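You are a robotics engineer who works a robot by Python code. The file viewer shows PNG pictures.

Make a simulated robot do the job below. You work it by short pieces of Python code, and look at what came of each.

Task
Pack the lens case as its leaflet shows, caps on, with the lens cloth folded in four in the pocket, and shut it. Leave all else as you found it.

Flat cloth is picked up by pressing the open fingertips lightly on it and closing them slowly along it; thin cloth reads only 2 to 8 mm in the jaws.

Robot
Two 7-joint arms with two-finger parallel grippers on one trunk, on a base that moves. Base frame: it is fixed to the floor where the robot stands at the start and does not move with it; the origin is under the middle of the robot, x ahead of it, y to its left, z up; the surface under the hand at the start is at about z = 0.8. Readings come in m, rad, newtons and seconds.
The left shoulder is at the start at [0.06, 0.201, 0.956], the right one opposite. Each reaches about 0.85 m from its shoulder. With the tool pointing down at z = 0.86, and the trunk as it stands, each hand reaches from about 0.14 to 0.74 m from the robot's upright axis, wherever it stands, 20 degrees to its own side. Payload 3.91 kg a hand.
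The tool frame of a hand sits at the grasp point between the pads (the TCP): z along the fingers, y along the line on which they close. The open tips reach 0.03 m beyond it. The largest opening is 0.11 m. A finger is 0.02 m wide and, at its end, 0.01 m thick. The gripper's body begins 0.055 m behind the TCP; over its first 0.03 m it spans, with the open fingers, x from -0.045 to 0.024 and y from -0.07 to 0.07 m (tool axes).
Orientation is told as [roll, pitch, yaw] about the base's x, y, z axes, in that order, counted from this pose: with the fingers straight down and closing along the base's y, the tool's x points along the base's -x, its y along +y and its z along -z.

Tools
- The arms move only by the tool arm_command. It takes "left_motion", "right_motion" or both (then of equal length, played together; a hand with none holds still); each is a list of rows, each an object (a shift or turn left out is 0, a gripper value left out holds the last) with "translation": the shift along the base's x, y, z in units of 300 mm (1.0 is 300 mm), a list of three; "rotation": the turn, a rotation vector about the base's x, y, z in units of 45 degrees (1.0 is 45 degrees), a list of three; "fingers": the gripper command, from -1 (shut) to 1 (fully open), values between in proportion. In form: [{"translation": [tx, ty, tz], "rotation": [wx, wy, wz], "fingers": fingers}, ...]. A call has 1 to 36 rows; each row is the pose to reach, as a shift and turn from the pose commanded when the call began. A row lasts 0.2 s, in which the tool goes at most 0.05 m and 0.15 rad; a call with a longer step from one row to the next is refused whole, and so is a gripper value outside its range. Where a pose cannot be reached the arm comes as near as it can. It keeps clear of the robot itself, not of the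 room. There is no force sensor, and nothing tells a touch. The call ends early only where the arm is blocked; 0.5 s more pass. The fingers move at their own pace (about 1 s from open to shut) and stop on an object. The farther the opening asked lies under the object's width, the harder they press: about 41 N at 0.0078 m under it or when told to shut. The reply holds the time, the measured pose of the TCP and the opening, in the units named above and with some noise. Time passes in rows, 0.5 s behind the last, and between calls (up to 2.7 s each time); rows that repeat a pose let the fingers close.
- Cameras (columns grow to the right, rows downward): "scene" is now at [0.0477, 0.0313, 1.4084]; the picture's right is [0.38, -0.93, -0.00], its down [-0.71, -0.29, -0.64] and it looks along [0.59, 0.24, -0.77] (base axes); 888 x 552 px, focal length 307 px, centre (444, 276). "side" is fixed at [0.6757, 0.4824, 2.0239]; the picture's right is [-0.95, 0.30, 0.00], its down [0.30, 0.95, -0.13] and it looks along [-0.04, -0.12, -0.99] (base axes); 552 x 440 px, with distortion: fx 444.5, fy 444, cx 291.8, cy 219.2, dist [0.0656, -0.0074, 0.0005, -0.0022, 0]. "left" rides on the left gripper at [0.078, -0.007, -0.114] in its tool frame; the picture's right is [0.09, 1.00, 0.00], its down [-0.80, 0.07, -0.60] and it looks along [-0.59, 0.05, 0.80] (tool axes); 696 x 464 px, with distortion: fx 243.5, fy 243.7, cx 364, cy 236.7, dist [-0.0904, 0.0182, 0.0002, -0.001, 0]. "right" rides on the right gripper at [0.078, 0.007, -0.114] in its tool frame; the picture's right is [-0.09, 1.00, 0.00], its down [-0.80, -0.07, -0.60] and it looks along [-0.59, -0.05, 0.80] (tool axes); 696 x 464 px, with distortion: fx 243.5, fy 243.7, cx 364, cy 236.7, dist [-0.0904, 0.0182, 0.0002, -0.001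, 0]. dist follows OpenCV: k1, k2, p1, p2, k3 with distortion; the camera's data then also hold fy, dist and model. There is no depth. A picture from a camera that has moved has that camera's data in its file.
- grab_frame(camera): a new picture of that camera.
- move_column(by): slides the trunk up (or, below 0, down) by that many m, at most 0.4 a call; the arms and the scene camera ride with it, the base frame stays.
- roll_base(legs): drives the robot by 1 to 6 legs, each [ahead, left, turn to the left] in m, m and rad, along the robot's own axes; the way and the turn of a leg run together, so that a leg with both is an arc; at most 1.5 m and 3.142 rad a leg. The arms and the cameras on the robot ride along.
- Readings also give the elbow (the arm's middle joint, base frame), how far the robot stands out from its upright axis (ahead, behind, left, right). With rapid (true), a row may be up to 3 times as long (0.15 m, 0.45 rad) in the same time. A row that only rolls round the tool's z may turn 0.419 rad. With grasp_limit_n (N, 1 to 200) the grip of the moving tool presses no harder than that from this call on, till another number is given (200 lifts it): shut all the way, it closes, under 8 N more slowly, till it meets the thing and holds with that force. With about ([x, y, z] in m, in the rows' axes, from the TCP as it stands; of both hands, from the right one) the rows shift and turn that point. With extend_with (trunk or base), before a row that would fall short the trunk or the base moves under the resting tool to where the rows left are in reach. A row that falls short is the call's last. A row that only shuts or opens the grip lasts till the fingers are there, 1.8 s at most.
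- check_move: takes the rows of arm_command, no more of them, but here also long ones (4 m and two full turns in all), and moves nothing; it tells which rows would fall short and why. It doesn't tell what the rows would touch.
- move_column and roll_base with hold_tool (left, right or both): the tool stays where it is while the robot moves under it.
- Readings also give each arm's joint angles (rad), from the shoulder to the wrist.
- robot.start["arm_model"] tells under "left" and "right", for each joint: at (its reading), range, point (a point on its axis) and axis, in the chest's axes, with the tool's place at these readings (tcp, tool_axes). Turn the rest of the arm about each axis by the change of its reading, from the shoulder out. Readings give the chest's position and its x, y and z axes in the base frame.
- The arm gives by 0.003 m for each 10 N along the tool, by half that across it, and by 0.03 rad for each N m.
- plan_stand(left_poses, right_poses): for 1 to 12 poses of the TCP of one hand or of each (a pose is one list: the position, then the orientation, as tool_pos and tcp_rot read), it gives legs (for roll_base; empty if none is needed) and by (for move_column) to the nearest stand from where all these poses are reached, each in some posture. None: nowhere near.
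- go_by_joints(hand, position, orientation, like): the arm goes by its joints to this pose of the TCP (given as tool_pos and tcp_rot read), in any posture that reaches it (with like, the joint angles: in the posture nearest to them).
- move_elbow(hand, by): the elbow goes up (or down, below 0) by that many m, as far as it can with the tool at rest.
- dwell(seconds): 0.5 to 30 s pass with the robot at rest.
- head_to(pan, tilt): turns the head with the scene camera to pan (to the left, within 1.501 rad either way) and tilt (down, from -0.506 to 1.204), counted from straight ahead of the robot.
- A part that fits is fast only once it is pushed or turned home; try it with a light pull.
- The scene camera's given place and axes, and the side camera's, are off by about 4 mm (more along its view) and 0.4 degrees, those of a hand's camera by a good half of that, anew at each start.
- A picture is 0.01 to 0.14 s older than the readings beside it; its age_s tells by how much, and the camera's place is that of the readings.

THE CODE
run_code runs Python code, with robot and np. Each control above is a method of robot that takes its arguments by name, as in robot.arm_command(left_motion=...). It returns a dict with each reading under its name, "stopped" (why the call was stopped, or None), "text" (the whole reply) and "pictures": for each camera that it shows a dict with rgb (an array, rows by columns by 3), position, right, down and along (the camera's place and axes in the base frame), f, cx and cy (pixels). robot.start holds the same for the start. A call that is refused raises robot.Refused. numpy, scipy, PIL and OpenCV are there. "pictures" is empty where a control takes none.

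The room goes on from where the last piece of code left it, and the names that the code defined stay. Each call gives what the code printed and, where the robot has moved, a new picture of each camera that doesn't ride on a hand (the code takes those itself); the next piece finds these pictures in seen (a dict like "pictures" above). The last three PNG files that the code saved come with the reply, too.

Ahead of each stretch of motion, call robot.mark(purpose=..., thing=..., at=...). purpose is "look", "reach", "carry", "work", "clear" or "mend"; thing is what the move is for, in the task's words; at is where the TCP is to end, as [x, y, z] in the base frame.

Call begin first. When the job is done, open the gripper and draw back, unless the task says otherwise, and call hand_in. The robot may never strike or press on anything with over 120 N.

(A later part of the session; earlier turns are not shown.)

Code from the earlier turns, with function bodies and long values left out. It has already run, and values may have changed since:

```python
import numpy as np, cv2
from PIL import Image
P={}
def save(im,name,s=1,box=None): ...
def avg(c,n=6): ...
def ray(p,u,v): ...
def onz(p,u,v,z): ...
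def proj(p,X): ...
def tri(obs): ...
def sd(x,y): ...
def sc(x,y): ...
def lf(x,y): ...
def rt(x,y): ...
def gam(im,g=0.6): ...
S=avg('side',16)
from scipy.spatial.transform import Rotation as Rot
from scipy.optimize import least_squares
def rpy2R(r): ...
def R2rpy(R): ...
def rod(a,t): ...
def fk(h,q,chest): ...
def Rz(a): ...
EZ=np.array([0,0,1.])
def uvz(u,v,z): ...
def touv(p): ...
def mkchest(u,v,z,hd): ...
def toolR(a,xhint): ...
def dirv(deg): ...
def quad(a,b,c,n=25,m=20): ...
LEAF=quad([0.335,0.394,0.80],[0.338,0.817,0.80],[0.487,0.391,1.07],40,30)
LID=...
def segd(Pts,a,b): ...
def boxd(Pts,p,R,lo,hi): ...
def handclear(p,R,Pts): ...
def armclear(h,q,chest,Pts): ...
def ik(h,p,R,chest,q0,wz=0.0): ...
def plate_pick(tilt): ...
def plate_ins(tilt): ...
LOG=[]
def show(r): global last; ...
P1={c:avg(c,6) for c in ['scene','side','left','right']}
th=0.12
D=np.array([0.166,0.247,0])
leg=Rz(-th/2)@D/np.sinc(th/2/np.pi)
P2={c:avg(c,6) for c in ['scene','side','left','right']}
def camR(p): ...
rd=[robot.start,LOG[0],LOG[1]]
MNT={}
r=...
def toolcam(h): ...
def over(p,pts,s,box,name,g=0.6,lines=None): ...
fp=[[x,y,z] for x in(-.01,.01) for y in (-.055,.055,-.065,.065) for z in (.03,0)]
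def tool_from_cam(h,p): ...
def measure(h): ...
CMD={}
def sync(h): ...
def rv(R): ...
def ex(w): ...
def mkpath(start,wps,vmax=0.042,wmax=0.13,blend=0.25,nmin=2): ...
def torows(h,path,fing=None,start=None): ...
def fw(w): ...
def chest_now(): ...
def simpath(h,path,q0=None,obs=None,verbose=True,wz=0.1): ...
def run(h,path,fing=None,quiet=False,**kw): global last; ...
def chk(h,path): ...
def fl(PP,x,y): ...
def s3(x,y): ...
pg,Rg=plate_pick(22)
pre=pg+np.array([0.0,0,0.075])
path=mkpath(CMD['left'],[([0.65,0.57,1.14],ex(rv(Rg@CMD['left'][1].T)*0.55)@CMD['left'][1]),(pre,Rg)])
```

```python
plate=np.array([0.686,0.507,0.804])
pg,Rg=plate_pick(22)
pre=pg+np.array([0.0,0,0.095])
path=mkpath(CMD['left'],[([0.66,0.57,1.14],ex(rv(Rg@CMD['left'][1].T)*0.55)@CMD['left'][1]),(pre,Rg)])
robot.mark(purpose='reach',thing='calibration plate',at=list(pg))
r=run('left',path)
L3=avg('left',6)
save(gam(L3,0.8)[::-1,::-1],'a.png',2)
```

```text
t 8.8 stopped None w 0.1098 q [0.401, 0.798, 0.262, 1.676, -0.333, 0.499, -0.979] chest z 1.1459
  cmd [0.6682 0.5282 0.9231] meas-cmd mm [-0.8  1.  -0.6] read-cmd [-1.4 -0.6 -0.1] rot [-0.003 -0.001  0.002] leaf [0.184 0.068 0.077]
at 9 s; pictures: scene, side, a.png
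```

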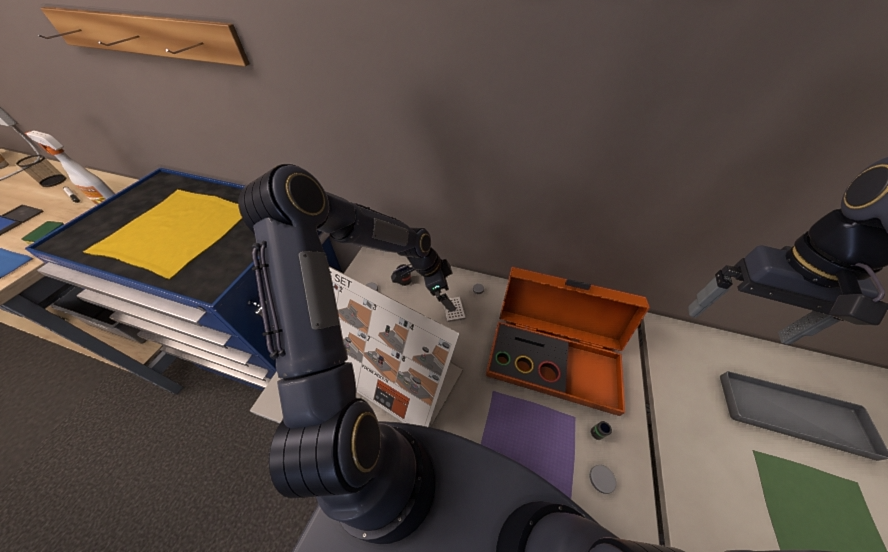

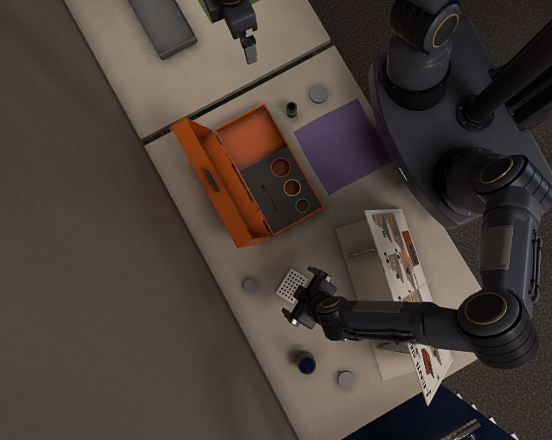

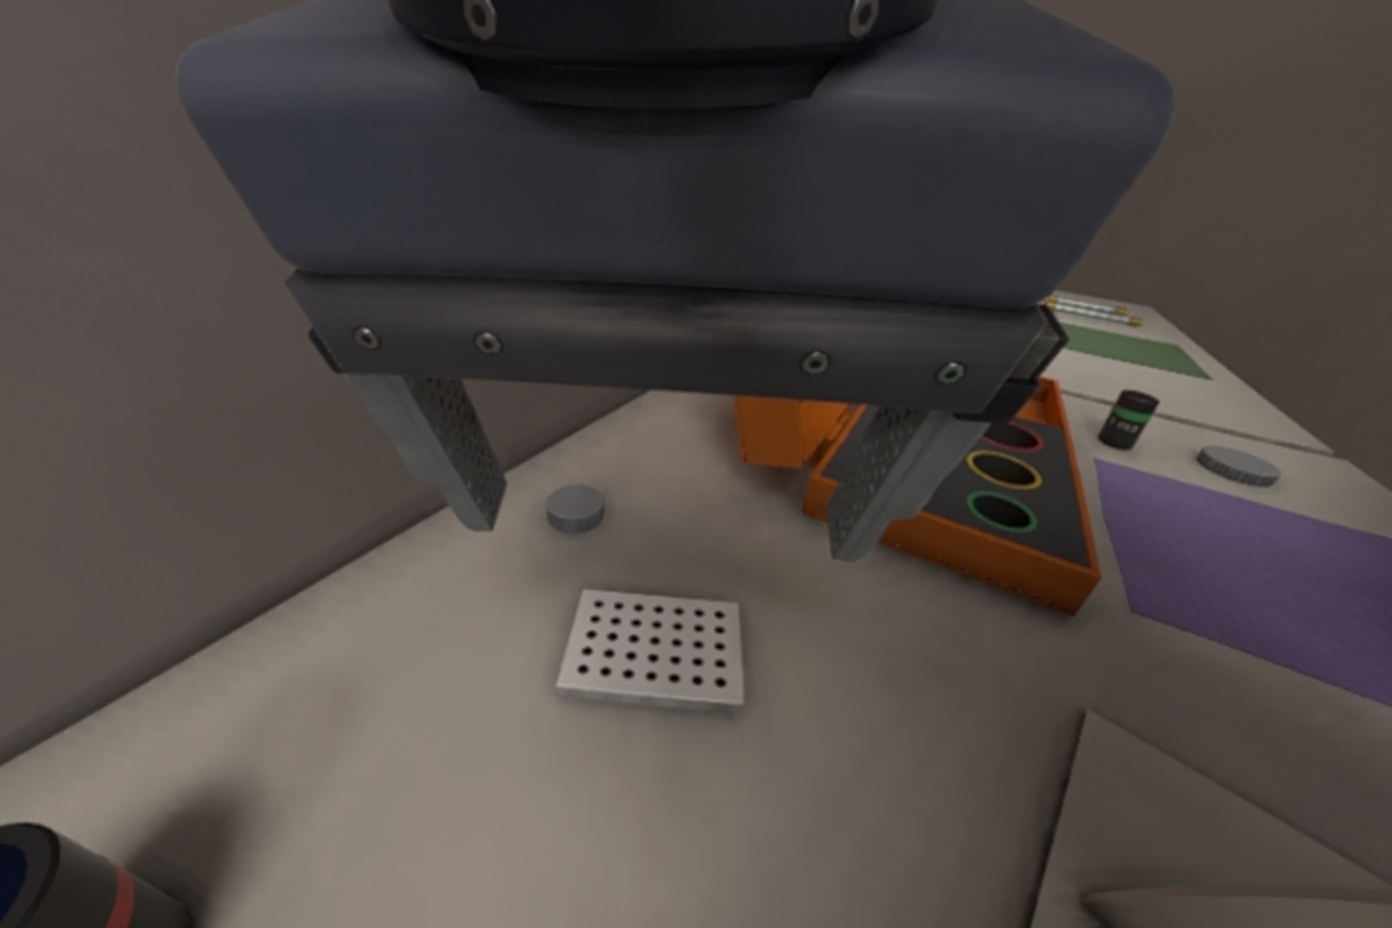

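```python
from scipy import ndimage as ndi
def samp(im,uv): 
    uv=np.asarray(uv); 
    if im.ndim==2: return ndi.map_coordinates(im,[uv[...,1],uv[...,0]],order=1,mode='nearest')
    return np.stack([ndi.map_coordinates(im[...,c],[uv[...,1],uv[...,0]],order=1,mode='nearest') for c in range(3)],-1)
def rays(p,uv):
    uv=np.asarray(uv,float).reshape(-1,1,2); fy=p.get('fy',p['f'])
    K=np.array([[p['f'],0,p['cx']],[0,fy,p['cy']],[0,0,1.]]); d=np.array(p.get('dist',np.zeros(5)),float)
    xy=cv2.undistortPointsIter(uv,K,d,None,None,(cv2.TERM_CRITERIA_COUNT|cv2.TERM_CRITERIA_EPS,50,1e-9))[:,0]
    return np.c_[xy,np.ones(len(xy))]
def plane(p,uv,z):
    d=rays(p,uv)@camR(p).T; o=np.array(p['position']); return o+d*((z-o[2])/d[:,2])[:,None]
def dots(p,guess,rad=3):
    g=p['rgb'].astype(float).mean(2); out=[]
    for u,v in guess:
        for it in range(4):
            dx,dy=np.meshgrid(np.arange(-rad,rad+.01,.25),np.arange(-rad,rad+.01,.25)); m=dx**2+dy**2<=rad**2
            s=samp(g,np.stack([u+dx[m],v+dy[m]],-1)); w=np.clip(np.percentile(s,65)-s,0,None)**1.5
            u+=(w*dx[m]).sum()/w.sum(); v+=(w*dy[m]).sum()/w.sum()
        out.append([u,v])
    return np.array(out)
GR=np.array([[i,j] for j in range(-2,3) for i in range(-3,4)],float)
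def griddots(p,c4,rad=3):  # c4 pixel guesses for grid corners (-3,-2),(3,-2),(3,2),(-3,2)
    H=cv2.getPerspectiveTransform(np.float32([[-3,-2],[3,-2],[3,2],[-3,2]]),np.float32(c4))
    g=cv2.perspectiveTransform(GR[None].astype(np.float32),H)[0].astype(float)
    d=dots(p,g,rad); H,_=cv2.findHomography(GR,d); g=cv2.perspectiveTransform(GR[None],H)[0]
    return dots(p,g,rad)
f2=lambda x,y:fl(None,x,y)[1:]
D3=griddots(L3,[f2(598,604),f2(719,614),f2(720,682),f2(583,669)])
for z in (0.800,0.804,0.808):
    X=plane(L3,D3,z); A=np.c_[GR,np.ones(35)]; co=np.linalg.lstsq(A,X[:,:2],rcond=None)[0]
    print(z,co[2],np.linalg.norm(co[:2],axis=1),np.degrees(np.arctan2(co[:2,1],co[:2,0])),np.abs(A@co-X[:,:2]).max())
def ringpts(p,c,r,col,n=48,span=0.007):
    im=p['rgb'].astype(float); out=[]
    for a in np.linspace(0,2*np.pi,n,endpoint=False):
        rr=np.linspace(r-span,r+span,41); X=c+rr[:,None]*np.array([np.cos(a),np.sin(a),0]); uv=proj(p,X)
        if uv.min()<1 or uv[:,0].max()>im.shape[1]-2 or uv[:,1].max()>im.shape[0]-2: continue
        s=samp(im,uv); R_,G_,B_=s.T
        sc_={'g':G_-0.6*R_-0.4*B_,'y':np.minimum(G_,R_)-B_-0.8*np.abs(R_-G_*1.25)+0.5*(G_-40),'r':R_-1.6*G_+0.9*B_}[col]
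        k=np.argmax(sc_); 
        if k<3 or k>37 or sc_[k]-np.median(sc_)<5: continue
        w=np.clip(sc_-0.5*(sc_[k]+max(sc_[:3].mean(),sc_[-3:].mean())),0,None)
        if w.sum()<=0: continue
        out.append((uv*w[:,None]).sum(0)/w.sum())
    return np.array(out)
RING={'g':[np.array([0.595,0.311,0.829]),0.0185],'y':[np.array([0.606,0.255,0.829]),0.0225],'r':[np.array([0.619,0.191,0.829]),0.0265]}
def fitcirc(X):
    c=X.mean(0)[:2]
    s=least_squares(lambda v:np.linalg.norm(X[:,:2]-v[:2],axis=1)-v[2],[c[0],c[1],0.02],loss='soft_l1',f_scale=0.0005); return s.x,np.abs(s.fun)
VIEWS={'sc0':('scene',P['scene'],'gyr'),'sc1':('scene',P1['scene'],'gyr'),'sc2':('scene',P2['scene'],'gyr'),'sd':('side',S,'gyr'),'r0':('right',P['right'],'r'),'r1':('right',P1['right'],'gyr'),'r2':('right',P2['right'],'gyr'),'l1':('left',P1['left'],'g'),'l2':('left',P2['left'],'yr'),'l3':('left',L3,'gy')}
ROBS=[]
for k,(cam,p,cols) in VIEWS.items():
    for col in cols:
        c,r=RING[col]; c=c.copy()
        for it in range(3):
            uv=ringpts(p,c,r,col,span=0.012 if it==0 else 0.007); v,res=fitcirc(plane(p,uv,c[2])); c[:2]=v[:2]
        ROBS.append((k,col,uv[res<0.0015])); print(k,col,len(uv),v,'%.4f'%np.median(res))
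```

```text
0.8 [0.6923 0.5027] [0.0104 0.0097] [-139.801   130.1793] 9.824867976415685e-05
0.804 [0.6902 0.5049] [0.0102 0.0095] [-139.801   130.1793] 9.627085027685833e-05
0.808 [0.6881 0.5071] [0.01   0.0093] [-139.801   130.1793] 9.429302079022595e-05
sc0 g 24 [0.6012 0.3126 0.0168] 0.0001
sc0 y 48 [0.6119 0.2574 0.0219] 0.0003
sc0 r 48 [0.6247 0.1944 0.0256] 0.0001
sc1 g 18 [0.6025 0.3142 0.0169] 0.0001
sc1 y 48 [0.6137 0.2587 0.0219] 0.0002
sc1 r 46 [0.6266 0.1955 0.0254] 0.0002
sc2 g 46 [0.6009 0.3169 0.0177] 0.0001
sc2 y 48 [0.6126 0.2617 0.022 ] 0.0001
sc2 r 48 [0.6256 0.1985 0.0256] 0.0001
sd g 47 [0.5926 0.3084 0.0184] 0.0001
sd y 48 [0.604  0.2522 0.0222] 0.0001
sd r 48 [0.6172 0.1883 0.0258] 0.0002
r0 r 48 [0.6168 0.184  0.026 ] 0.0001
r1 g 26 [0.5934 0.3062 0.0175] 0.0001
r1 y 48 [0.6047 0.2504 0.0223] 0.0001
r1 r 48 [0.6179 0.1873 0.0259] 0.0002
r2 g 48 [0.5946 0.3059 0.018 ] 0.0001
r2 y 48 [0.606  0.2506 0.0221] 0.0001
r2 r 48 [0.6191 0.1874 0.0259] 0.0001
l1 g 25 [0.5928 0.3096 0.0178] 0.0002
l2 y 48 [0.6059 0.254  0.0222] 0.0001
l2 r 48 [0.6192 0.1901 0.0259] 0.0001
l3 g 43 [0.5954 0.3038 0.0182] 0.0001
l3 y 48 [0.607  0.2475 0.0224] 0.0001
at 9 s; pictures: none, as the robot has not moved
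```

```python
def sA(x,y): return (220+(x+.5)/6-.5,170+(y+.5)/6-.5)
u2=lambda x,y:((x+.5)/2-.5,(y+.5)/2-.5)
PTS={ # name: [(view,u,v)]
'cFR':[('sd',)+sd(655,371)[1:],('sc0',)+sc(1177,602)[1:],('l0',)+u2(331,481),('r0',)+u2(1195,377),('l1',)+f2(957,544),('r1',)+f2(321,621),('r2',)+f2(563,794),('l3',)+f2(1094,459),('sc2',)+s3(1275,859)[1:]],
'cFL':[('sd',)+sd(796,621)[1:],('sc0',)+sc(868,552)[1:],('l0',)+u2(557,462),('l1',)+f2(786,563),('r1',)+f2(143,662),('r2',)+f2(345,825),('l3',)+f2(1131,611),('sc2',)+s3(1029,783)[1:]],
'cNR':[('sd',)+sd(912,234)[1:],('sc0',)+sc(1140,890)[1:],('l0',)+u2(153,223),('r0',)+u2(1281,79),('l1',)+f2(1046,738),('r1',)+f2(303,828)],
'cNL':[('sd',)+sd(1055,483)[1:],('sc0',)+sc(773,823)[1:],('l0',)+u2(455,167),('l1',)+f2(839,775),('r1',)+f2(51,908)],
'leafTL':[('sd',)+sd(1192,1463)[1:],('sc2',)+s3(472,379)[1:],('l2',)+f2(476,539),('l1',)+f2(166,379)],
'leafTR':[('sd',)+sd(938,683)[1:],('sc2',)+s3(927,607)[1:],('l2',)+f2(1295,707),('l1',)+f2(726,423),('sc0',)+sc(637,192)[1:]],
'stand':[('sd',)+sd(824,753)[1:],('sc0',)+sc(750,502)[1:],('r1',)+f2(68,656),('r2',)+f2(258,801),('l3',)+f2(1087,710),('sc2',)+s3(937,716)[1:]],
}
VIEWS['l0']=('left',P['left'],'')
DOBS=[('l3',D3)]
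for k in ('sd','r2','sc2'):
    p=VIEWS[k][1]; X=plane(L3,D3,0.806); g=proj(p,X)
    # align by template search
    gim=p['rgb'].astype(float).mean(2); best=min(((samp(gim,g+[a,b]).mean(),a,b) for a in np.arange(-4,4.1,.25) for b in np.arange(-4,4.1,.25)))
    d=dots(p,g+best[1:],1.6); print(k,best,np.abs(d-g-best[1:]).mean()); DOBS.append((k,d))
CAMS=['left','right','scene','side']; SIG={'left':(0.0013,0.0025),'right':(0.0013,0.0025),'scene':(0.004,0.007),'side':(0.005,0.007)}
def adj(p,d):
    R=camR(p); q=dict(p); R2=R@ex(d[3:6]); q.update(position=np.array(p['position'])+R@d[:3],right=R2[:,0],down=R2[:,1],along=R2[:,2]); return q
TIP={'left':[([.01,-.055,.03],(351,120)),([-.01,-.055,.03],(363,247)),([.01,.055,.03],(1201,190)),([-.01,.055,.03],(1166,312))],
     'right':[([.01,-.055,.03],(351,181)),([-.01,-.055,.03],(388,298)),([.01,.055,.03],(1181,113)),([-.01,.055,.03],(1167,239))]}
def bundle():
    vk=list(VIEWS); pk=list(PTS)
    x0=np.r_[np.zeros(24),np.zeros(6*len(vk)),[0.595,0.308,0.018,0.606,0.252,0.022,0.619,0.189,0.026,0.829],[0.688,0.507,0.806,np.radians(-139.8),0.01,0.0093],np.ravel([tri([(VIEWS[v][1],a,b) for v,a,b in PTS[k]])[0] for k in pk]),[0,0]]
    def un(x):
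        i=24+6*len(vk); return x[:24].reshape(4,6),x[24:i].reshape(-1,6),x[i:i+10],x[i+10:i+16],x[i+16:-2].reshape(-1,3),x[-2:]
    rr=[rays(VIEWS[k][1],uv) for k,col,uv in ROBS]
    def f(x):
        C,V,G,PL,PT,tp=un(x); res=[]
        for c,d in zip(CAMS,C): res+=[d[:3]/SIG[c][0],d[3:]/SIG[c][1]]
        res+=[(V[:,:3]/0.0005).ravel(),(V[:,3:]/0.001).ravel()]
        cp={k:adj(VIEWS[k][1],C[CAMS.index(VIEWS[k][0])]+V[i]) for i,k in enumerate(vk)}
        for (k,col,uv),d in zip(ROBS,rr):
            p=cp[k]; d=d@np.stack([p['right'],p['down'],p['along']]); o=p['position']; X=o+d*((G[9]-o[2])/d[:,2])[:,None]; g=G['gyr'.index(col)*3:][:3]
            res.append((np.linalg.norm(X[:,:2]-g[:2],axis=1)-g[2])/(np.linalg.norm(X[0]-o)/p['f']*0.25*np.sqrt(len(uv)/5)))
        X=PL[:3]+GR[:,:1]*PL[4]*np.array([np.cos(PL[3]),np.sin(PL[3]),0])+GR[:,1:]*PL[5]*np.array([np.sin(PL[3]),-np.cos(PL[3]),0])
        for k,d in DOBS: res.append((proj(cp[k],X)-d).ravel()/0.7)
        for k,X in zip(pk,PT):
            for v,a,b in PTS[k]: res.append((proj(cp[v],X)[0]-[a,b])/0.6)
        for h in TIP:
            p=adj(toolcam(h),C[CAMS.index(h)])
            for X,(a,b) in TIP[h]:
                X=np.array(X)+[np.sign(X[0])*tp[0],0,tp[1]]
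                res.append((proj(p,X)[0]-[210+(a+.5)/5-.5,160+(b+.5)/5-.5])/0.6)
        res.append(tp/[0.001,0.0005])
        return np.concatenate(res)
    s=least_squares(f,x0,loss='soft_l1',f_scale=1.5,x_scale=0.001); C,V,G,PL,PT,tp=un(s.x)
    cov=np.linalg.inv(s.jac.T@s.jac); sg=un(np.sqrt(np.diag(cov)))
    print('cost',s.cost,len(s.fun)); print('cams\n',C*1000,'\n',sg[0]*1000); print('rings',G,sg[2]); print('plate',PL,np.degrees(PL[3]),sg[3]); print(dict(zip(pk,PT))); print(tp); print(np.round(V*1000,1))
    return dict(zip(CAMS,C)),G,PL,dict(zip(pk,PT))
CAL,G,PL,PT=bundle()
```

```text
sd (np.float64(46.16197304149588), np.float64(1.5), np.float64(-0.25)) 0.22945321355590928
r2 (np.float64(47.660680448532545), np.float64(-0.75), np.float64(-1.25)) 0.10417249733572435
sc2 (np.float64(79.07512902839369), np.float64(0.0), np.float64(3.25)) 0.29348233035905846
cost 256.7377535376342 1517
cams
 [[  0.0972  -1.5543   2.2613  -3.658   -2.939   -1.4135]
 [  0.9311   1.3661  -1.499    0.3987  -1.6778   2.7868]
 [  4.1641  22.2088 -30.0444  18.4571  -1.526   10.4667]
 [  4.2931   0.9106   1.6789   0.5251  -6.5764   6.0216]] 
 [[0.3641 0.4859 0.6704 2.1044 1.5807 1.4039]
 [0.3531 0.4628 0.6511 1.8254 1.5381 1.3175]
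 [2.6793 3.7798 3.0669 4.2382 2.978  2.4899]
 [4.3356 3.5505 1.9626 3.0297 3.725  2.1601]]
rings [0.5961 0.3084 0.0179 0.6074 0.2522 0.0223 0.6202 0.1879 0.0261 0.8301] [0.0006 0.0006 0.0001 0.0006 0.0006 0.0001 0.0006 0.0006 0.0001 0.001 ]
plate [ 0.6887  0.5049  0.8043 -2.4401  0.01    0.0094] -139.80479606071407 [0.0007 0.0006 0.0012 0.0046 0.0001 0.0001]
{'cFR': array([0.5524, 0.0938, 0.7979]), 'cFL': array([0.5146, 0.2981, 0.7979]), 'cNR': array([0.349 , 0.0549, 0.7975]), 'cNL': array([0.3095, 0.2603, 0.797 ]), 'leafTL': array([0.4922, 0.8124, 1.066 ]), 'leafTR': array([0.4847, 0.3944, 1.0638]), 'stand': array([0.5267, 0.3927, 0.8001])}
[-0.0006 -0.0001]
[[-0.1 -0.   1.  -0.5 -0.6 -1.2]
 [ 0.2  0.2  0.1 -0.9  0.9 -0.1]
 [-0.  -0.1 -5.3 12.4 -0.3  2.1]
 [ 0.   0.   0.   0.  -0.1  0.1]
 [ 0.2  0.3 -0.2 -0.5  1.   0.3]
 [-0.1  0.  -0.1  0.2  0.1  0.2]
 [ 0.5  0.1  0.3  0.3 -1.3  0. ]
 [ 0.3  0.7  0.1 -1.9  0.1  0.8]
 [-0.2  0.2 -0.6  0.1 -1.6 -0.3]
 [-0.2 -1.2  0.8  0.1  0.7 -1.4]
 [-0.  -0.6 -0.2  0.9 -0.1  0.5]]
at 9 s; pictures: none, as the robot has not moved
```

```python
VIEWS_all=dict(VIEWS); ROBS_all=list(ROBS); DOBS_all=list(DOBS); PTS_all=dict(PTS)
VIEWS={k:v for k,v in VIEWS.items() if v[0]!='scene'}
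ROBS=[o for o in ROBS if o[0] in VIEWS]; DOBS=[o for o in DOBS if o[0] in VIEWS]; PTS={k:[o for o in v if o[0] in VIEWS] for k,v in PTS.items()}
CAL,G,PL,PT=bundle()
for k in PTS_all:
    print(k,[(v,np.round(proj(VIEWS_all[v][1],PT[k])[0]-[a,b],1)) for v,a,b in PTS_all[k] if v.startswith('sc')])
Lc=adj(L3,CAL['left'])
ex_,ey_=np.array([np.cos(PL[3]),np.sin(PL[3]),0]),np.array([np.sin(PL[3]),-np.cos(PL[3]),0])
for nm,(a,b) in {'far l':(582,590),'far r':(738,601),'near r':(744,704),'near l':(558,687)}.items():
    X=plane(Lc,[f2(a,b)],PL[2])[0]-PL[:3]; print(nm,X@ex_,X@ey_)
box=[PL[:3]+ex_*a*0.039+ey_*b*0.0275+EZ*c for a in(-1,1) for b in (-1,1) for c in (0,-0.007)]
over(Lc,box,10,(310,95,430,185),'a.png')
```

```text
cost 30.951219548143683 1033
cams
 [[ 0.1394 -1.1607  1.9804 -1.8171 -3.096  -1.209 ]
 [ 0.4199  1.2105 -1.6916 -0.7637  0.9207  1.988 ]
 [ 0.      0.     -0.      0.      0.     -0.    ]
 [ 0.2331 -1.0744  0.3412 -1.5358 -2.4378  3.4217]] 
 [[0.3542 0.4622 0.6638 1.8682 1.4693 1.3591]
 [0.3387 0.4595 0.6494 1.796  1.4564 1.2361]
 [4.     4.     4.     7.     7.     7.    ]
 [3.662  3.5945 1.8529 3.0643 3.1846 2.0793]]
rings [0.5952 0.3085 0.018  0.6065 0.2527 0.0222 0.6197 0.189  0.026  0.8303] [0.0005 0.0005 0.0001 0.0006 0.0006 0.0001 0.0006 0.0006 0.0001 0.0009]
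plate [ 0.6877  0.5064  0.8067 -2.4401  0.01    0.0093] -139.80777087036205 [0.0007 0.0006 0.0011 0.0046 0.0001 0.0001]
{'cFR': array([0.552 , 0.0944, 0.7986]), 'cFL': array([0.5138, 0.2982, 0.7984]), 'cNR': array([0.3488, 0.0548, 0.7982]), 'cNL': array([0.3093, 0.2601, 0.7979]), 'leafTL': array([0.4921, 0.8128, 1.0652]), 'leafTR': array([0.4851, 0.3933, 1.0626]), 'stand': array([0.5258, 0.3927, 0.8004])}
[-0.0006 -0.0001]
[[ 0.  -0.   0.  -0.  -0.   0.1]
 [ 0.2  0.2 -0.  -0.5  0.6  0.2]
 [-0.1 -0.1  0.1  0.2 -0.6 -0.1]
 [-0.1 -0.  -0.2  0.1  0.1  0.2]
 [ 0.2  0.6  0.3 -2.3  0.2  0.4]
 [-0.2  0.1 -0.3 -0.  -0.8 -0.6]
 [-0.  -0.7  0.   0.4  0.2 -0.2]
 [-0.1 -0.4 -0.2  0.8 -0.2  0.2]]
cFR [('sc0', array([1.8, 1.6])), ('sc2', array([3.9, 5.1]))]
cFL [('sc0', array([0.3, 1.9])), ('sc2', array([2.1, 3.5]))]
cNR [('sc0', array([2.6, 4.2]))]
cNL [('sc0', array([-0. ,  3.8]))]
leafTL [('sc2', array([-2. ,  1.7]))]
leafTR [('sc2', array([2.2, 4.4])), ('sc0', array([-0.3,  1.4]))]
stand [('sc0', array([0.3, 1.1])), ('sc2', array([1.9, 4.3]))]
far l -0.0401120388997921 -0.02751747390077941
far r 0.03988441015041485 -0.02936585992995739
near r 0.03972223916438944 0.02711029790943432
near l -0.03860371390427228 0.02764432300134497
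at 9 s; pictures: a.png
```

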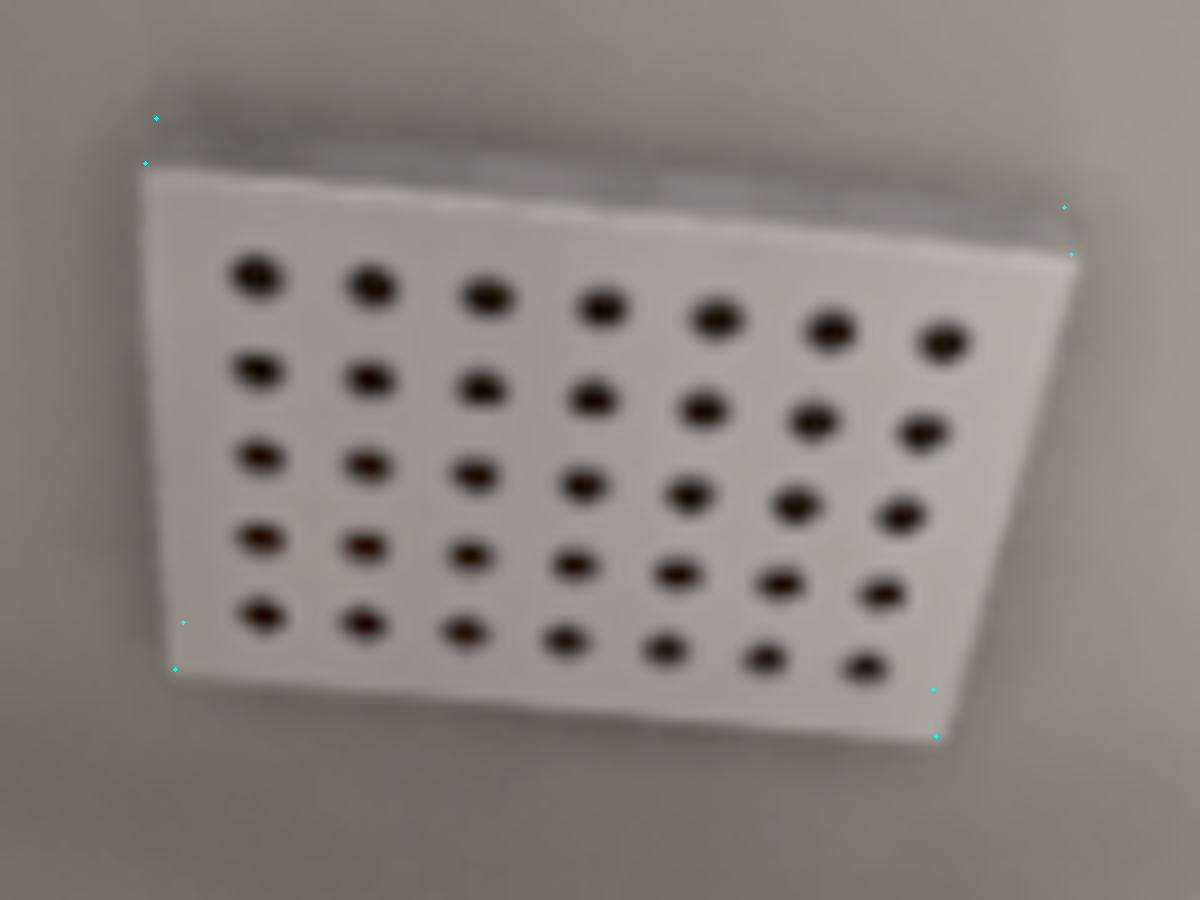

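```python
ZT=0.798
upP=ey_.copy(); print(upP)
t=np.radians(22); a=-np.cos(t)*EZ-np.sin(t)*upP; Rg=toolR(a,upP)
corner=np.array([PL[0],PL[1],ZT+0.0005])+upP*0.025
pg=corner-0.03*a-0.0095*Rg[:,0]
m=measure('left'); off=CMD['left'][0]-m[0]
path=mkpath(CMD['left'],[(pg+off,Rg)],vmax=0.025)
qs=simpath('left',path)
cl=armclear('left',qs[-1],chest_now(),LEAF)
if cl.min()>0.02:
    r=run('left',path)
    L4=avg('left',4); save(gam(L4,0.8),'a.png',5,(210,120,520,290))
    m=measure('left'); print('corner',m[0]+m[1]@[0.0095,0,0.03],corner)
```

```text
[-0.6454  0.7639  0.    ]
0 [0.669 0.528 0.911] [ 0.4   0.83  0.25  1.66 -0.34  0.48 -0.99] e 0.000 leaf [0.179 0.063 0.084] lid 0.124
1 [0.669 0.528 0.887] [ 0.4   0.88  0.23  1.65 -0.34  0.44 -1.  ] e 0.000 leaf [0.167 0.051 0.082] lid 0.121
2 [0.67  0.527 0.863] [ 0.41  0.94  0.21  1.63 -0.35  0.4  -1.01] e 0.000 leaf [0.154 0.04  0.083] lid 0.118
3 [0.671 0.527 0.839] [ 0.41  1.    0.2   1.6  -0.35  0.36 -1.02] e 0.000 leaf [0.139 0.029 0.089] lid 0.119
4 [0.671 0.526 0.83 ] [ 0.41  1.02  0.19  1.59 -0.35  0.35 -1.03] e 0.000 leaf [0.133 0.026 0.092] lid 0.121
t 10.3 stopped None w 0.1093 q [0.41, 1.004, 0.197, 1.616, -0.387, 0.319, -1.0] chest z 1.1459
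  cmd [0.6708 0.5264 0.8305] meas-cmd mm [-0.3  0.3  7.9] read-cmd [-0.3 -1.2  6.6] rot [ 0.014 -0.027 -0.001] leaf [0.14  0.026 0.085]
corner [0.6729 0.5253 0.8071] [0.6715 0.5255 0.7985]
at 10 s; pictures: scene, side, a.png
```

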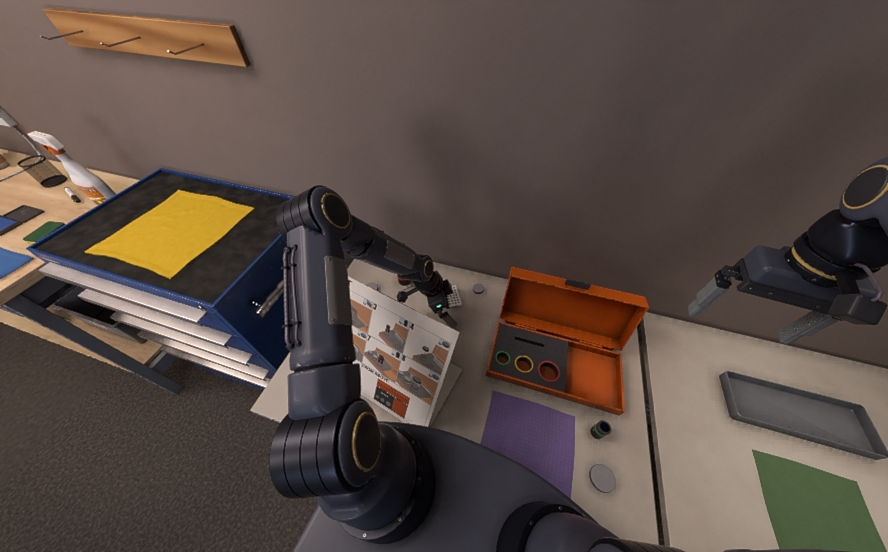

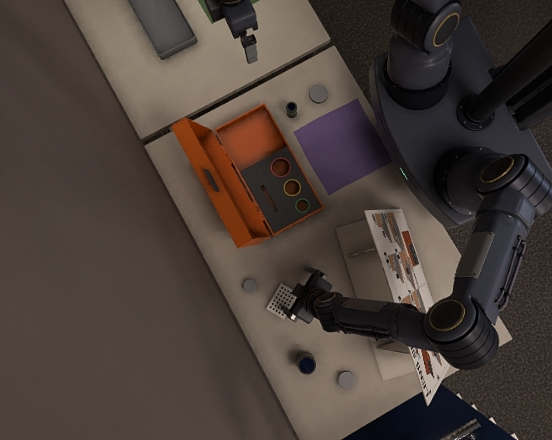

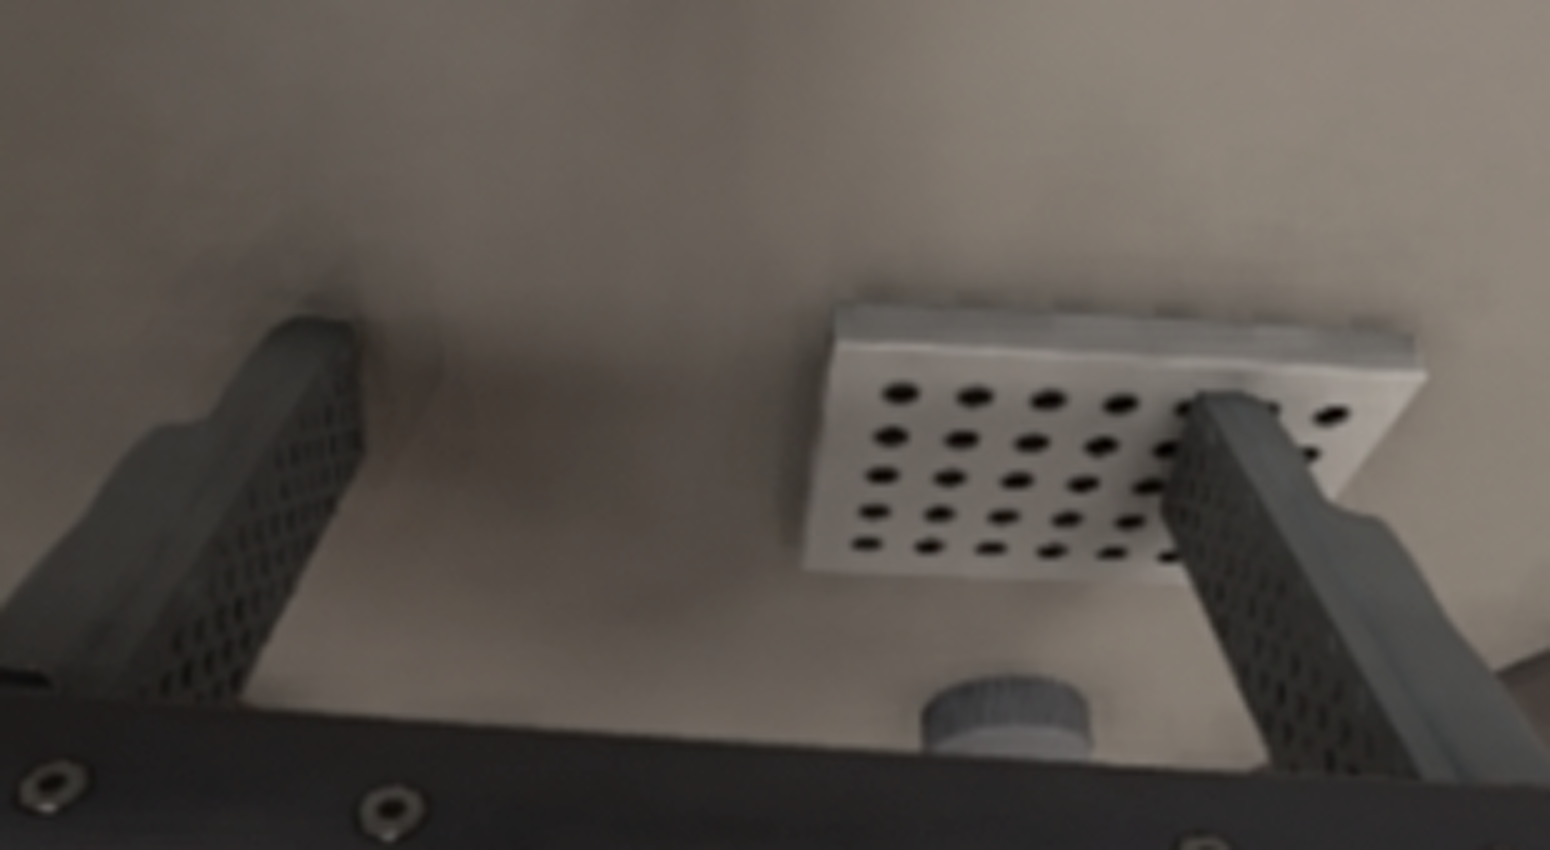

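```python
Lc=adj(L4,CAL['left'])
def f5(x,y): return [210+(x+.5)/5-.5,120+(y+.5)/5-.5]
sel=[(i,j) for j in range(5) for i in range(4)]
H=cv2.getPerspectiveTransform(np.float32([[3,2],[0,2],[0,-2],[3,-2]]),np.float32([f5(900,393),f5(1121,404),f5(1051,551),f5(866,544)]))
g=np.array([[3-i,2-j] for i,j in sel],float); d=dots(L4,cv2.perspectiveTransform(g[None].astype(np.float32),H)[0].astype(float),3)
X=plane(Lc,d,0.8067); A=np.c_[g,np.ones(len(g))]; co=np.linalg.lstsq(A,X[:,:2],rcond=None)[0]
print(co[2],np.linalg.norm(co[:2],axis=1),np.degrees(np.arctan2(co[:2,1],co[:2,0])),np.abs(A@co-X[:,:2]).max(), 'moved',co[2]-PL[:2])
S2=avg('side',8)
df=np.abs(S2['rgb'].astype(float)-S['rgb']).max(2)
save(np.hstack([gam(S)[80:420,160:460],gam(S2)[80:420,160:460],np.repeat(np.clip(df*3,0,255)[80:420,160:460,None],3,2).astype(np.uint8)]),'a.png',2)
```

```text
[0.7246 0.5364] [0.01   0.0093] [-138.516  131.4  ] 0.0001366086748777473 moved [0.037 0.03 ]
at 10 s; pictures: a.png
```

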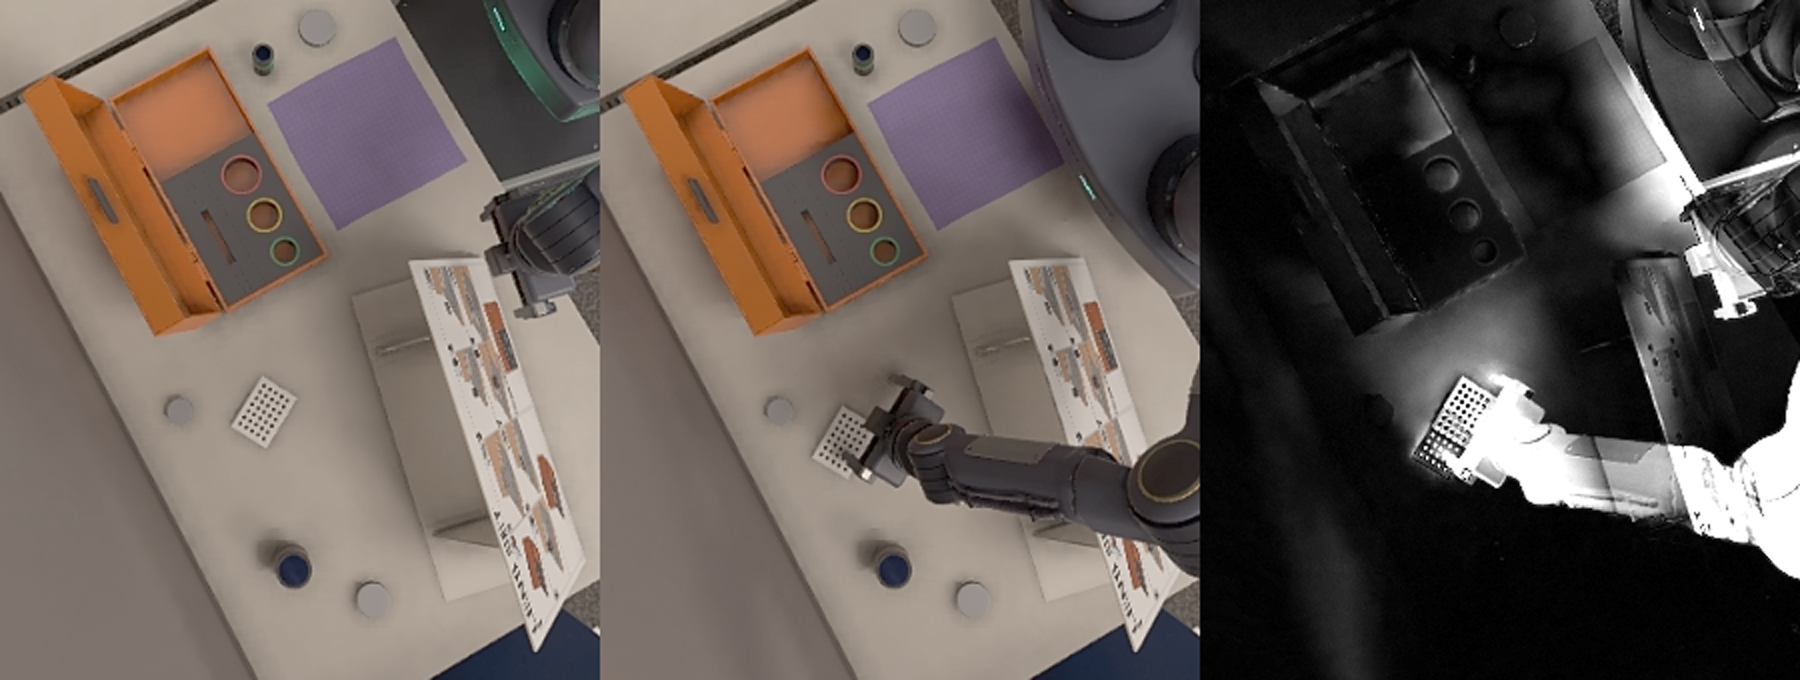

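```python
ZT=0.7995
upP=dirv(131.4); PC=np.array([0.7246,0.5364,0])
t=np.radians(22); a=-np.cos(t)*EZ-np.sin(t)*upP; Rg=toolR(a,upP)
corner=PC+EZ*(ZT+0.0002)+upP*0.025
pg=corner-0.03*a-0.01*Rg[:,0]
p0=CMD['left'][0]
path=mkpath(CMD['left'],[(p0+[0,0,0.034],None),(pg+[0,0,0.033],Rg),(pg+off,Rg)],vmax=0.022)
qs=simpath('left',path)
cl=armclear('left',qs[-1],chest_now(),LEAF)
if cl.min()>0.02:
    robot.mark(purpose='mend',thing='calibration plate',at=list(pg))
    r=run('left',path)
    L5=avg('left',4); save(gam(L5,0.8),'a.png',5,(210,120,520,290))
    m=measure('left'); print('corner',m[0]+m[1]@[0.01,0,0.03],corner)
```

```text
0 [0.671 0.526 0.84 ] [ 0.41  1.    0.21  1.59 -0.37  0.37 -1.01] e 0.000 leaf [0.139 0.029 0.089] lid 0.119
1 [0.673 0.528 0.858] [ 0.41  0.96  0.21  1.6  -0.36  0.4  -1.01] e 0.000 leaf [0.15  0.038 0.087] lid 0.117
2 [0.683 0.537 0.864] [ 0.41  0.96  0.22  1.56 -0.34  0.44 -1.02] e 0.000 leaf [0.15  0.046 0.096] lid 0.120
3 [0.698 0.549 0.864] [ 0.42  0.99  0.23  1.48 -0.33  0.49 -1.05] e 0.000 leaf [0.143 0.051 0.11 ] lid 0.126
4 [0.706 0.556 0.854] [ 0.43  1.03  0.23  1.43 -0.32  0.51 -1.07] e 0.000 leaf [0.133 0.049 0.119] lid 0.128
5 [0.707 0.556 0.839] [ 0.43  1.06  0.22  1.41 -0.32  0.49 -1.08] e 0.000 leaf [0.123 0.042 0.123] lid 0.127
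6 [0.708 0.556 0.832] [ 0.43  1.08  0.21  1.4  -0.31  0.48 -1.09] e 0.000 leaf [0.118 0.039 0.125] lid 0.126
t 12.1 stopped None w 0.1094 q [0.445, 1.058, 0.239, 1.431, -0.37, 0.457, -1.045] chest z 1.1467
  cmd [0.7076 0.5557 0.8318] meas-cmd mm [ 0.9 -0.4  7.2] read-cmd [ 1.2 -2.   5.3] rot [ 0.012 -0.019 -0.001] leaf [0.125 0.04  0.118]
corner [0.7104 0.5542 0.8075] [0.7081 0.5552 0.7997]
at 12 s; pictures: scene, side, a.png
```

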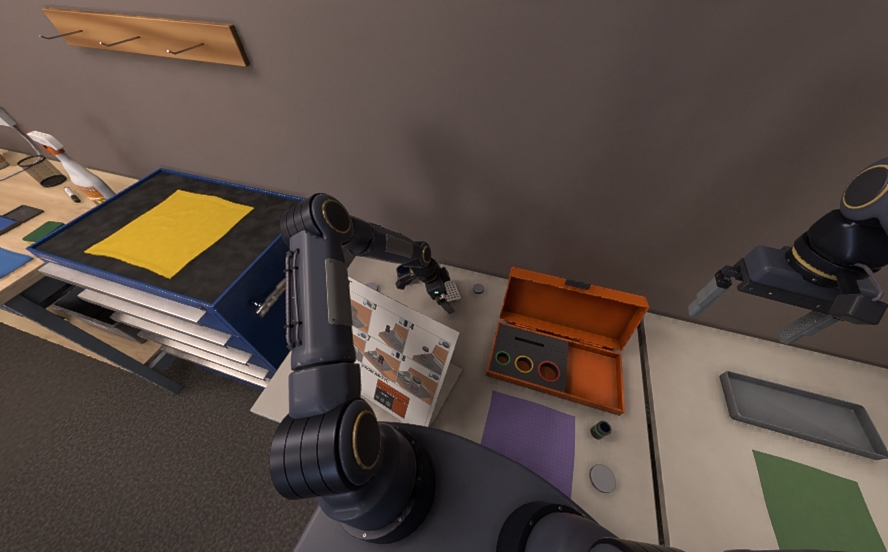

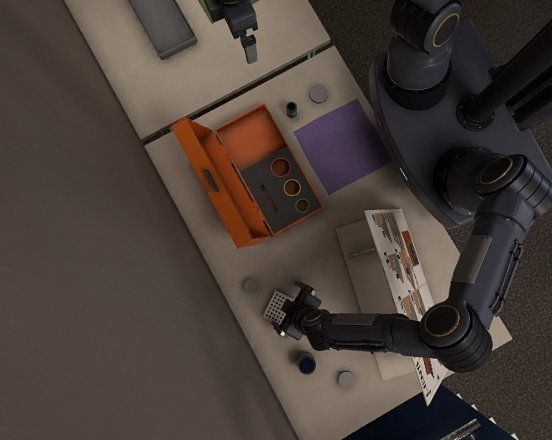

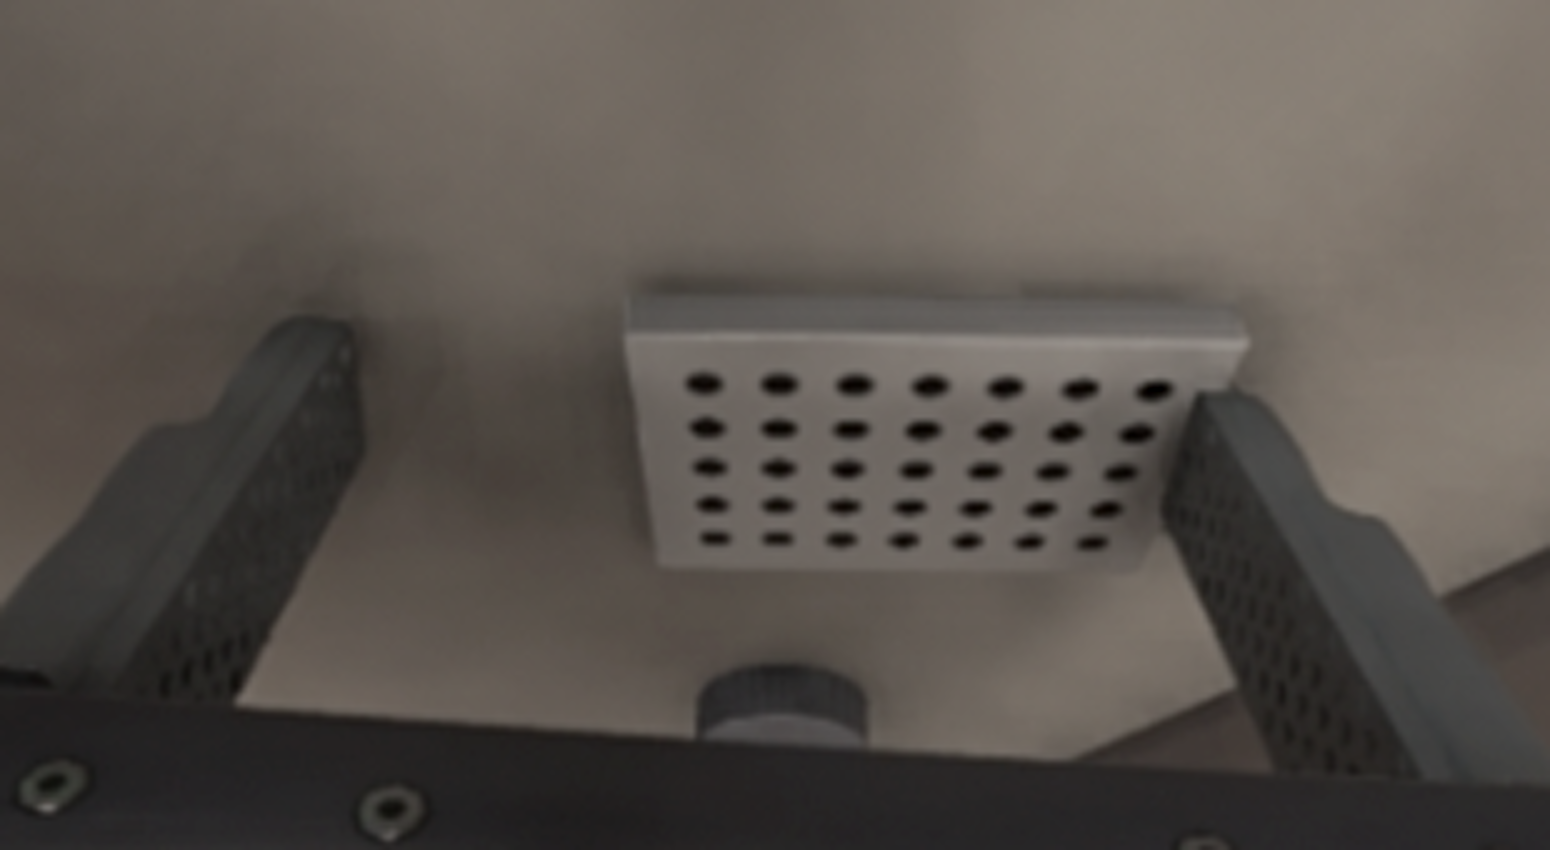

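```python
def platepose(p,c4,z=0.808):
    d=griddots(p,c4); X=plane(adj(p,CAL['left']),d,z); A=np.c_[GR,np.ones(35)]; co=np.linalg.lstsq(A,X[:,:2],rcond=None)[0]
    print(co[2],np.linalg.norm(co[:2],axis=1),np.degrees(np.arctan2(co[:2,1],co[:2,0])),np.abs(A@co-X[:,:2]).max())
    return np.r_[co[2],0],np.r_[co[1]/np.linalg.norm(co[1]),0]
PC,upP=platepose(L5,[f5(1092,543),f5(715,538),f5(704,383),f5(1153,390)])
def grasp_plate():
    t=np.radians(22); a=-np.cos(t)*EZ-np.sin(t)*upP; Rg=toolR(a,upP)
    corner=PC+EZ*(ZT+0.0002)+upP*0.025
    return corner-0.03*a-0.01*Rg[:,0],Rg
pg,Rg=grasp_plate()
p0=CMD['left'][0]
path=mkpath(CMD['left'],[(p0+[0,0,0.028],None),(pg+[0,0,0.028],Rg)],vmax=0.018)
robot.mark(purpose='mend',thing='calibration plate',at=list(pg))
r=run('left',path)
L6=avg('left',4); save(gam(L6,0.8),'a.png',5,(210,120,520,290))
```

```text
[0.7416 0.5507] [0.0099 0.0092] [-133.9678  135.837 ] 0.0001224233008848552
t 13.2 stopped None w 0.1101 q [0.431, 1.025, 0.237, 1.386, -0.333, 0.525, -0.99] chest z 1.1444
  cmd [0.7222 0.5695 0.8593] meas-cmd mm [-0.  -0.9  1.4] read-cmd [-0.6 -2.9  1.6] rot [-0. -0. -0.] leaf [0.13  0.056 0.13 ]
at 13 s; pictures: scene, side, a.png
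```

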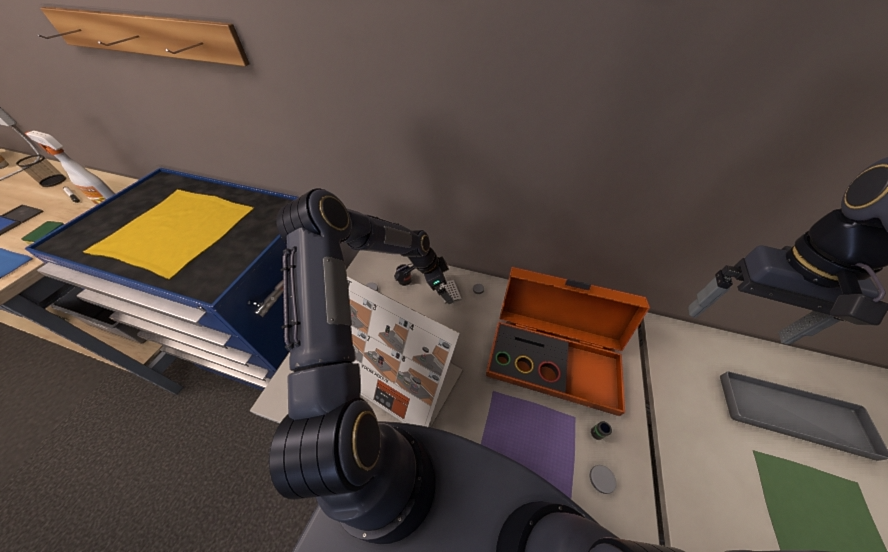

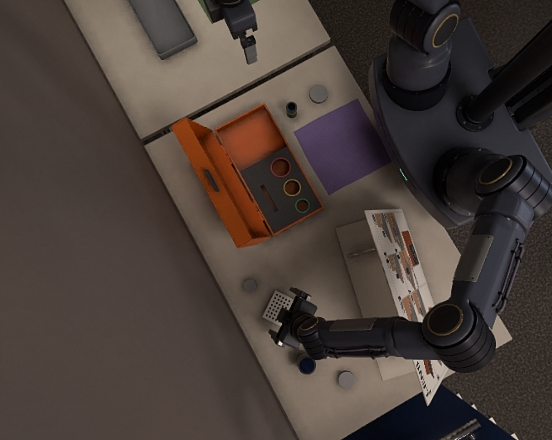

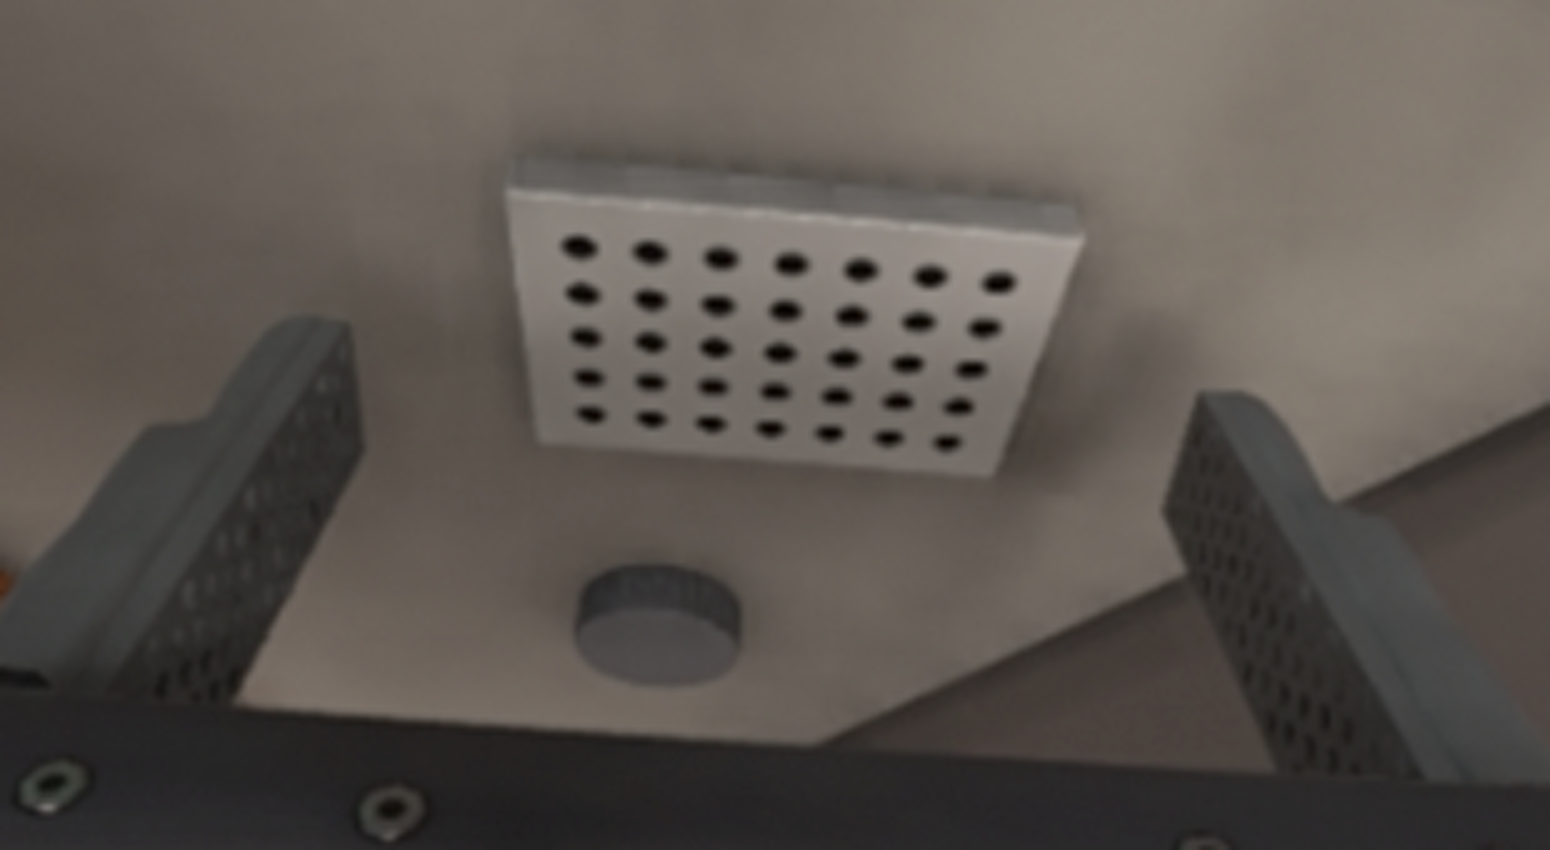

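```python
PC,upP=platepose(L6,[f5(946,443),f5(591,414),f5(579,246),f5(999,283)])
pg,Rg=grasp_plate()
m=measure('left'); off=(CMD['left'][0]-m[0])*0.7
path=mkpath(CMD['left'],[(pg+off,Rg)],vmax=0.018)
robot.mark(purpose='reach',thing='calibration plate',at=list(pg))
r=run('left',path)
m=measure('left'); cz=(m[0]+m[1]@[0.01,0,0.03]); print('corner',cz)
if cz[2]<0.803:
    r=run('left',[CMD['left']],fing=-1)
L7=avg('left',4); save(gam(L7,0.8),'a.png',5,(210,120,520,290))
```

```text
[0.7413 0.5509] [0.0099 0.0092] [-134.0519  135.87  ] 0.00011983865814224615
t 14.1 stopped None w 0.1098 q [0.449, 1.089, 0.23, 1.353, -0.344, 0.489, -1.009] chest z 1.1445
  cmd [0.722  0.5703 0.8303] meas-cmd mm [-1.8  0.7  2.7] read-cmd [-0.4 -0.9  1.9] rot [ 0.002 -0.001  0.   ] leaf [0.112 0.041 0.134]
corner [0.7217 0.5697 0.8014]
t 15.4 stopped None w 0.0792 q [0.449, 1.089, 0.23, 1.353, -0.344, 0.49, -1.009] chest z 1.1444
  cmd [0.722  0.5703 0.8303] meas-cmd mm [-1.6  1.2  2.7] read-cmd [-0.2 -0.4  1.9] rot [ 0.002 -0.001  0.001] leaf [0.112 0.041 0.134]
at 15 s; pictures: scene, side, a.png
```

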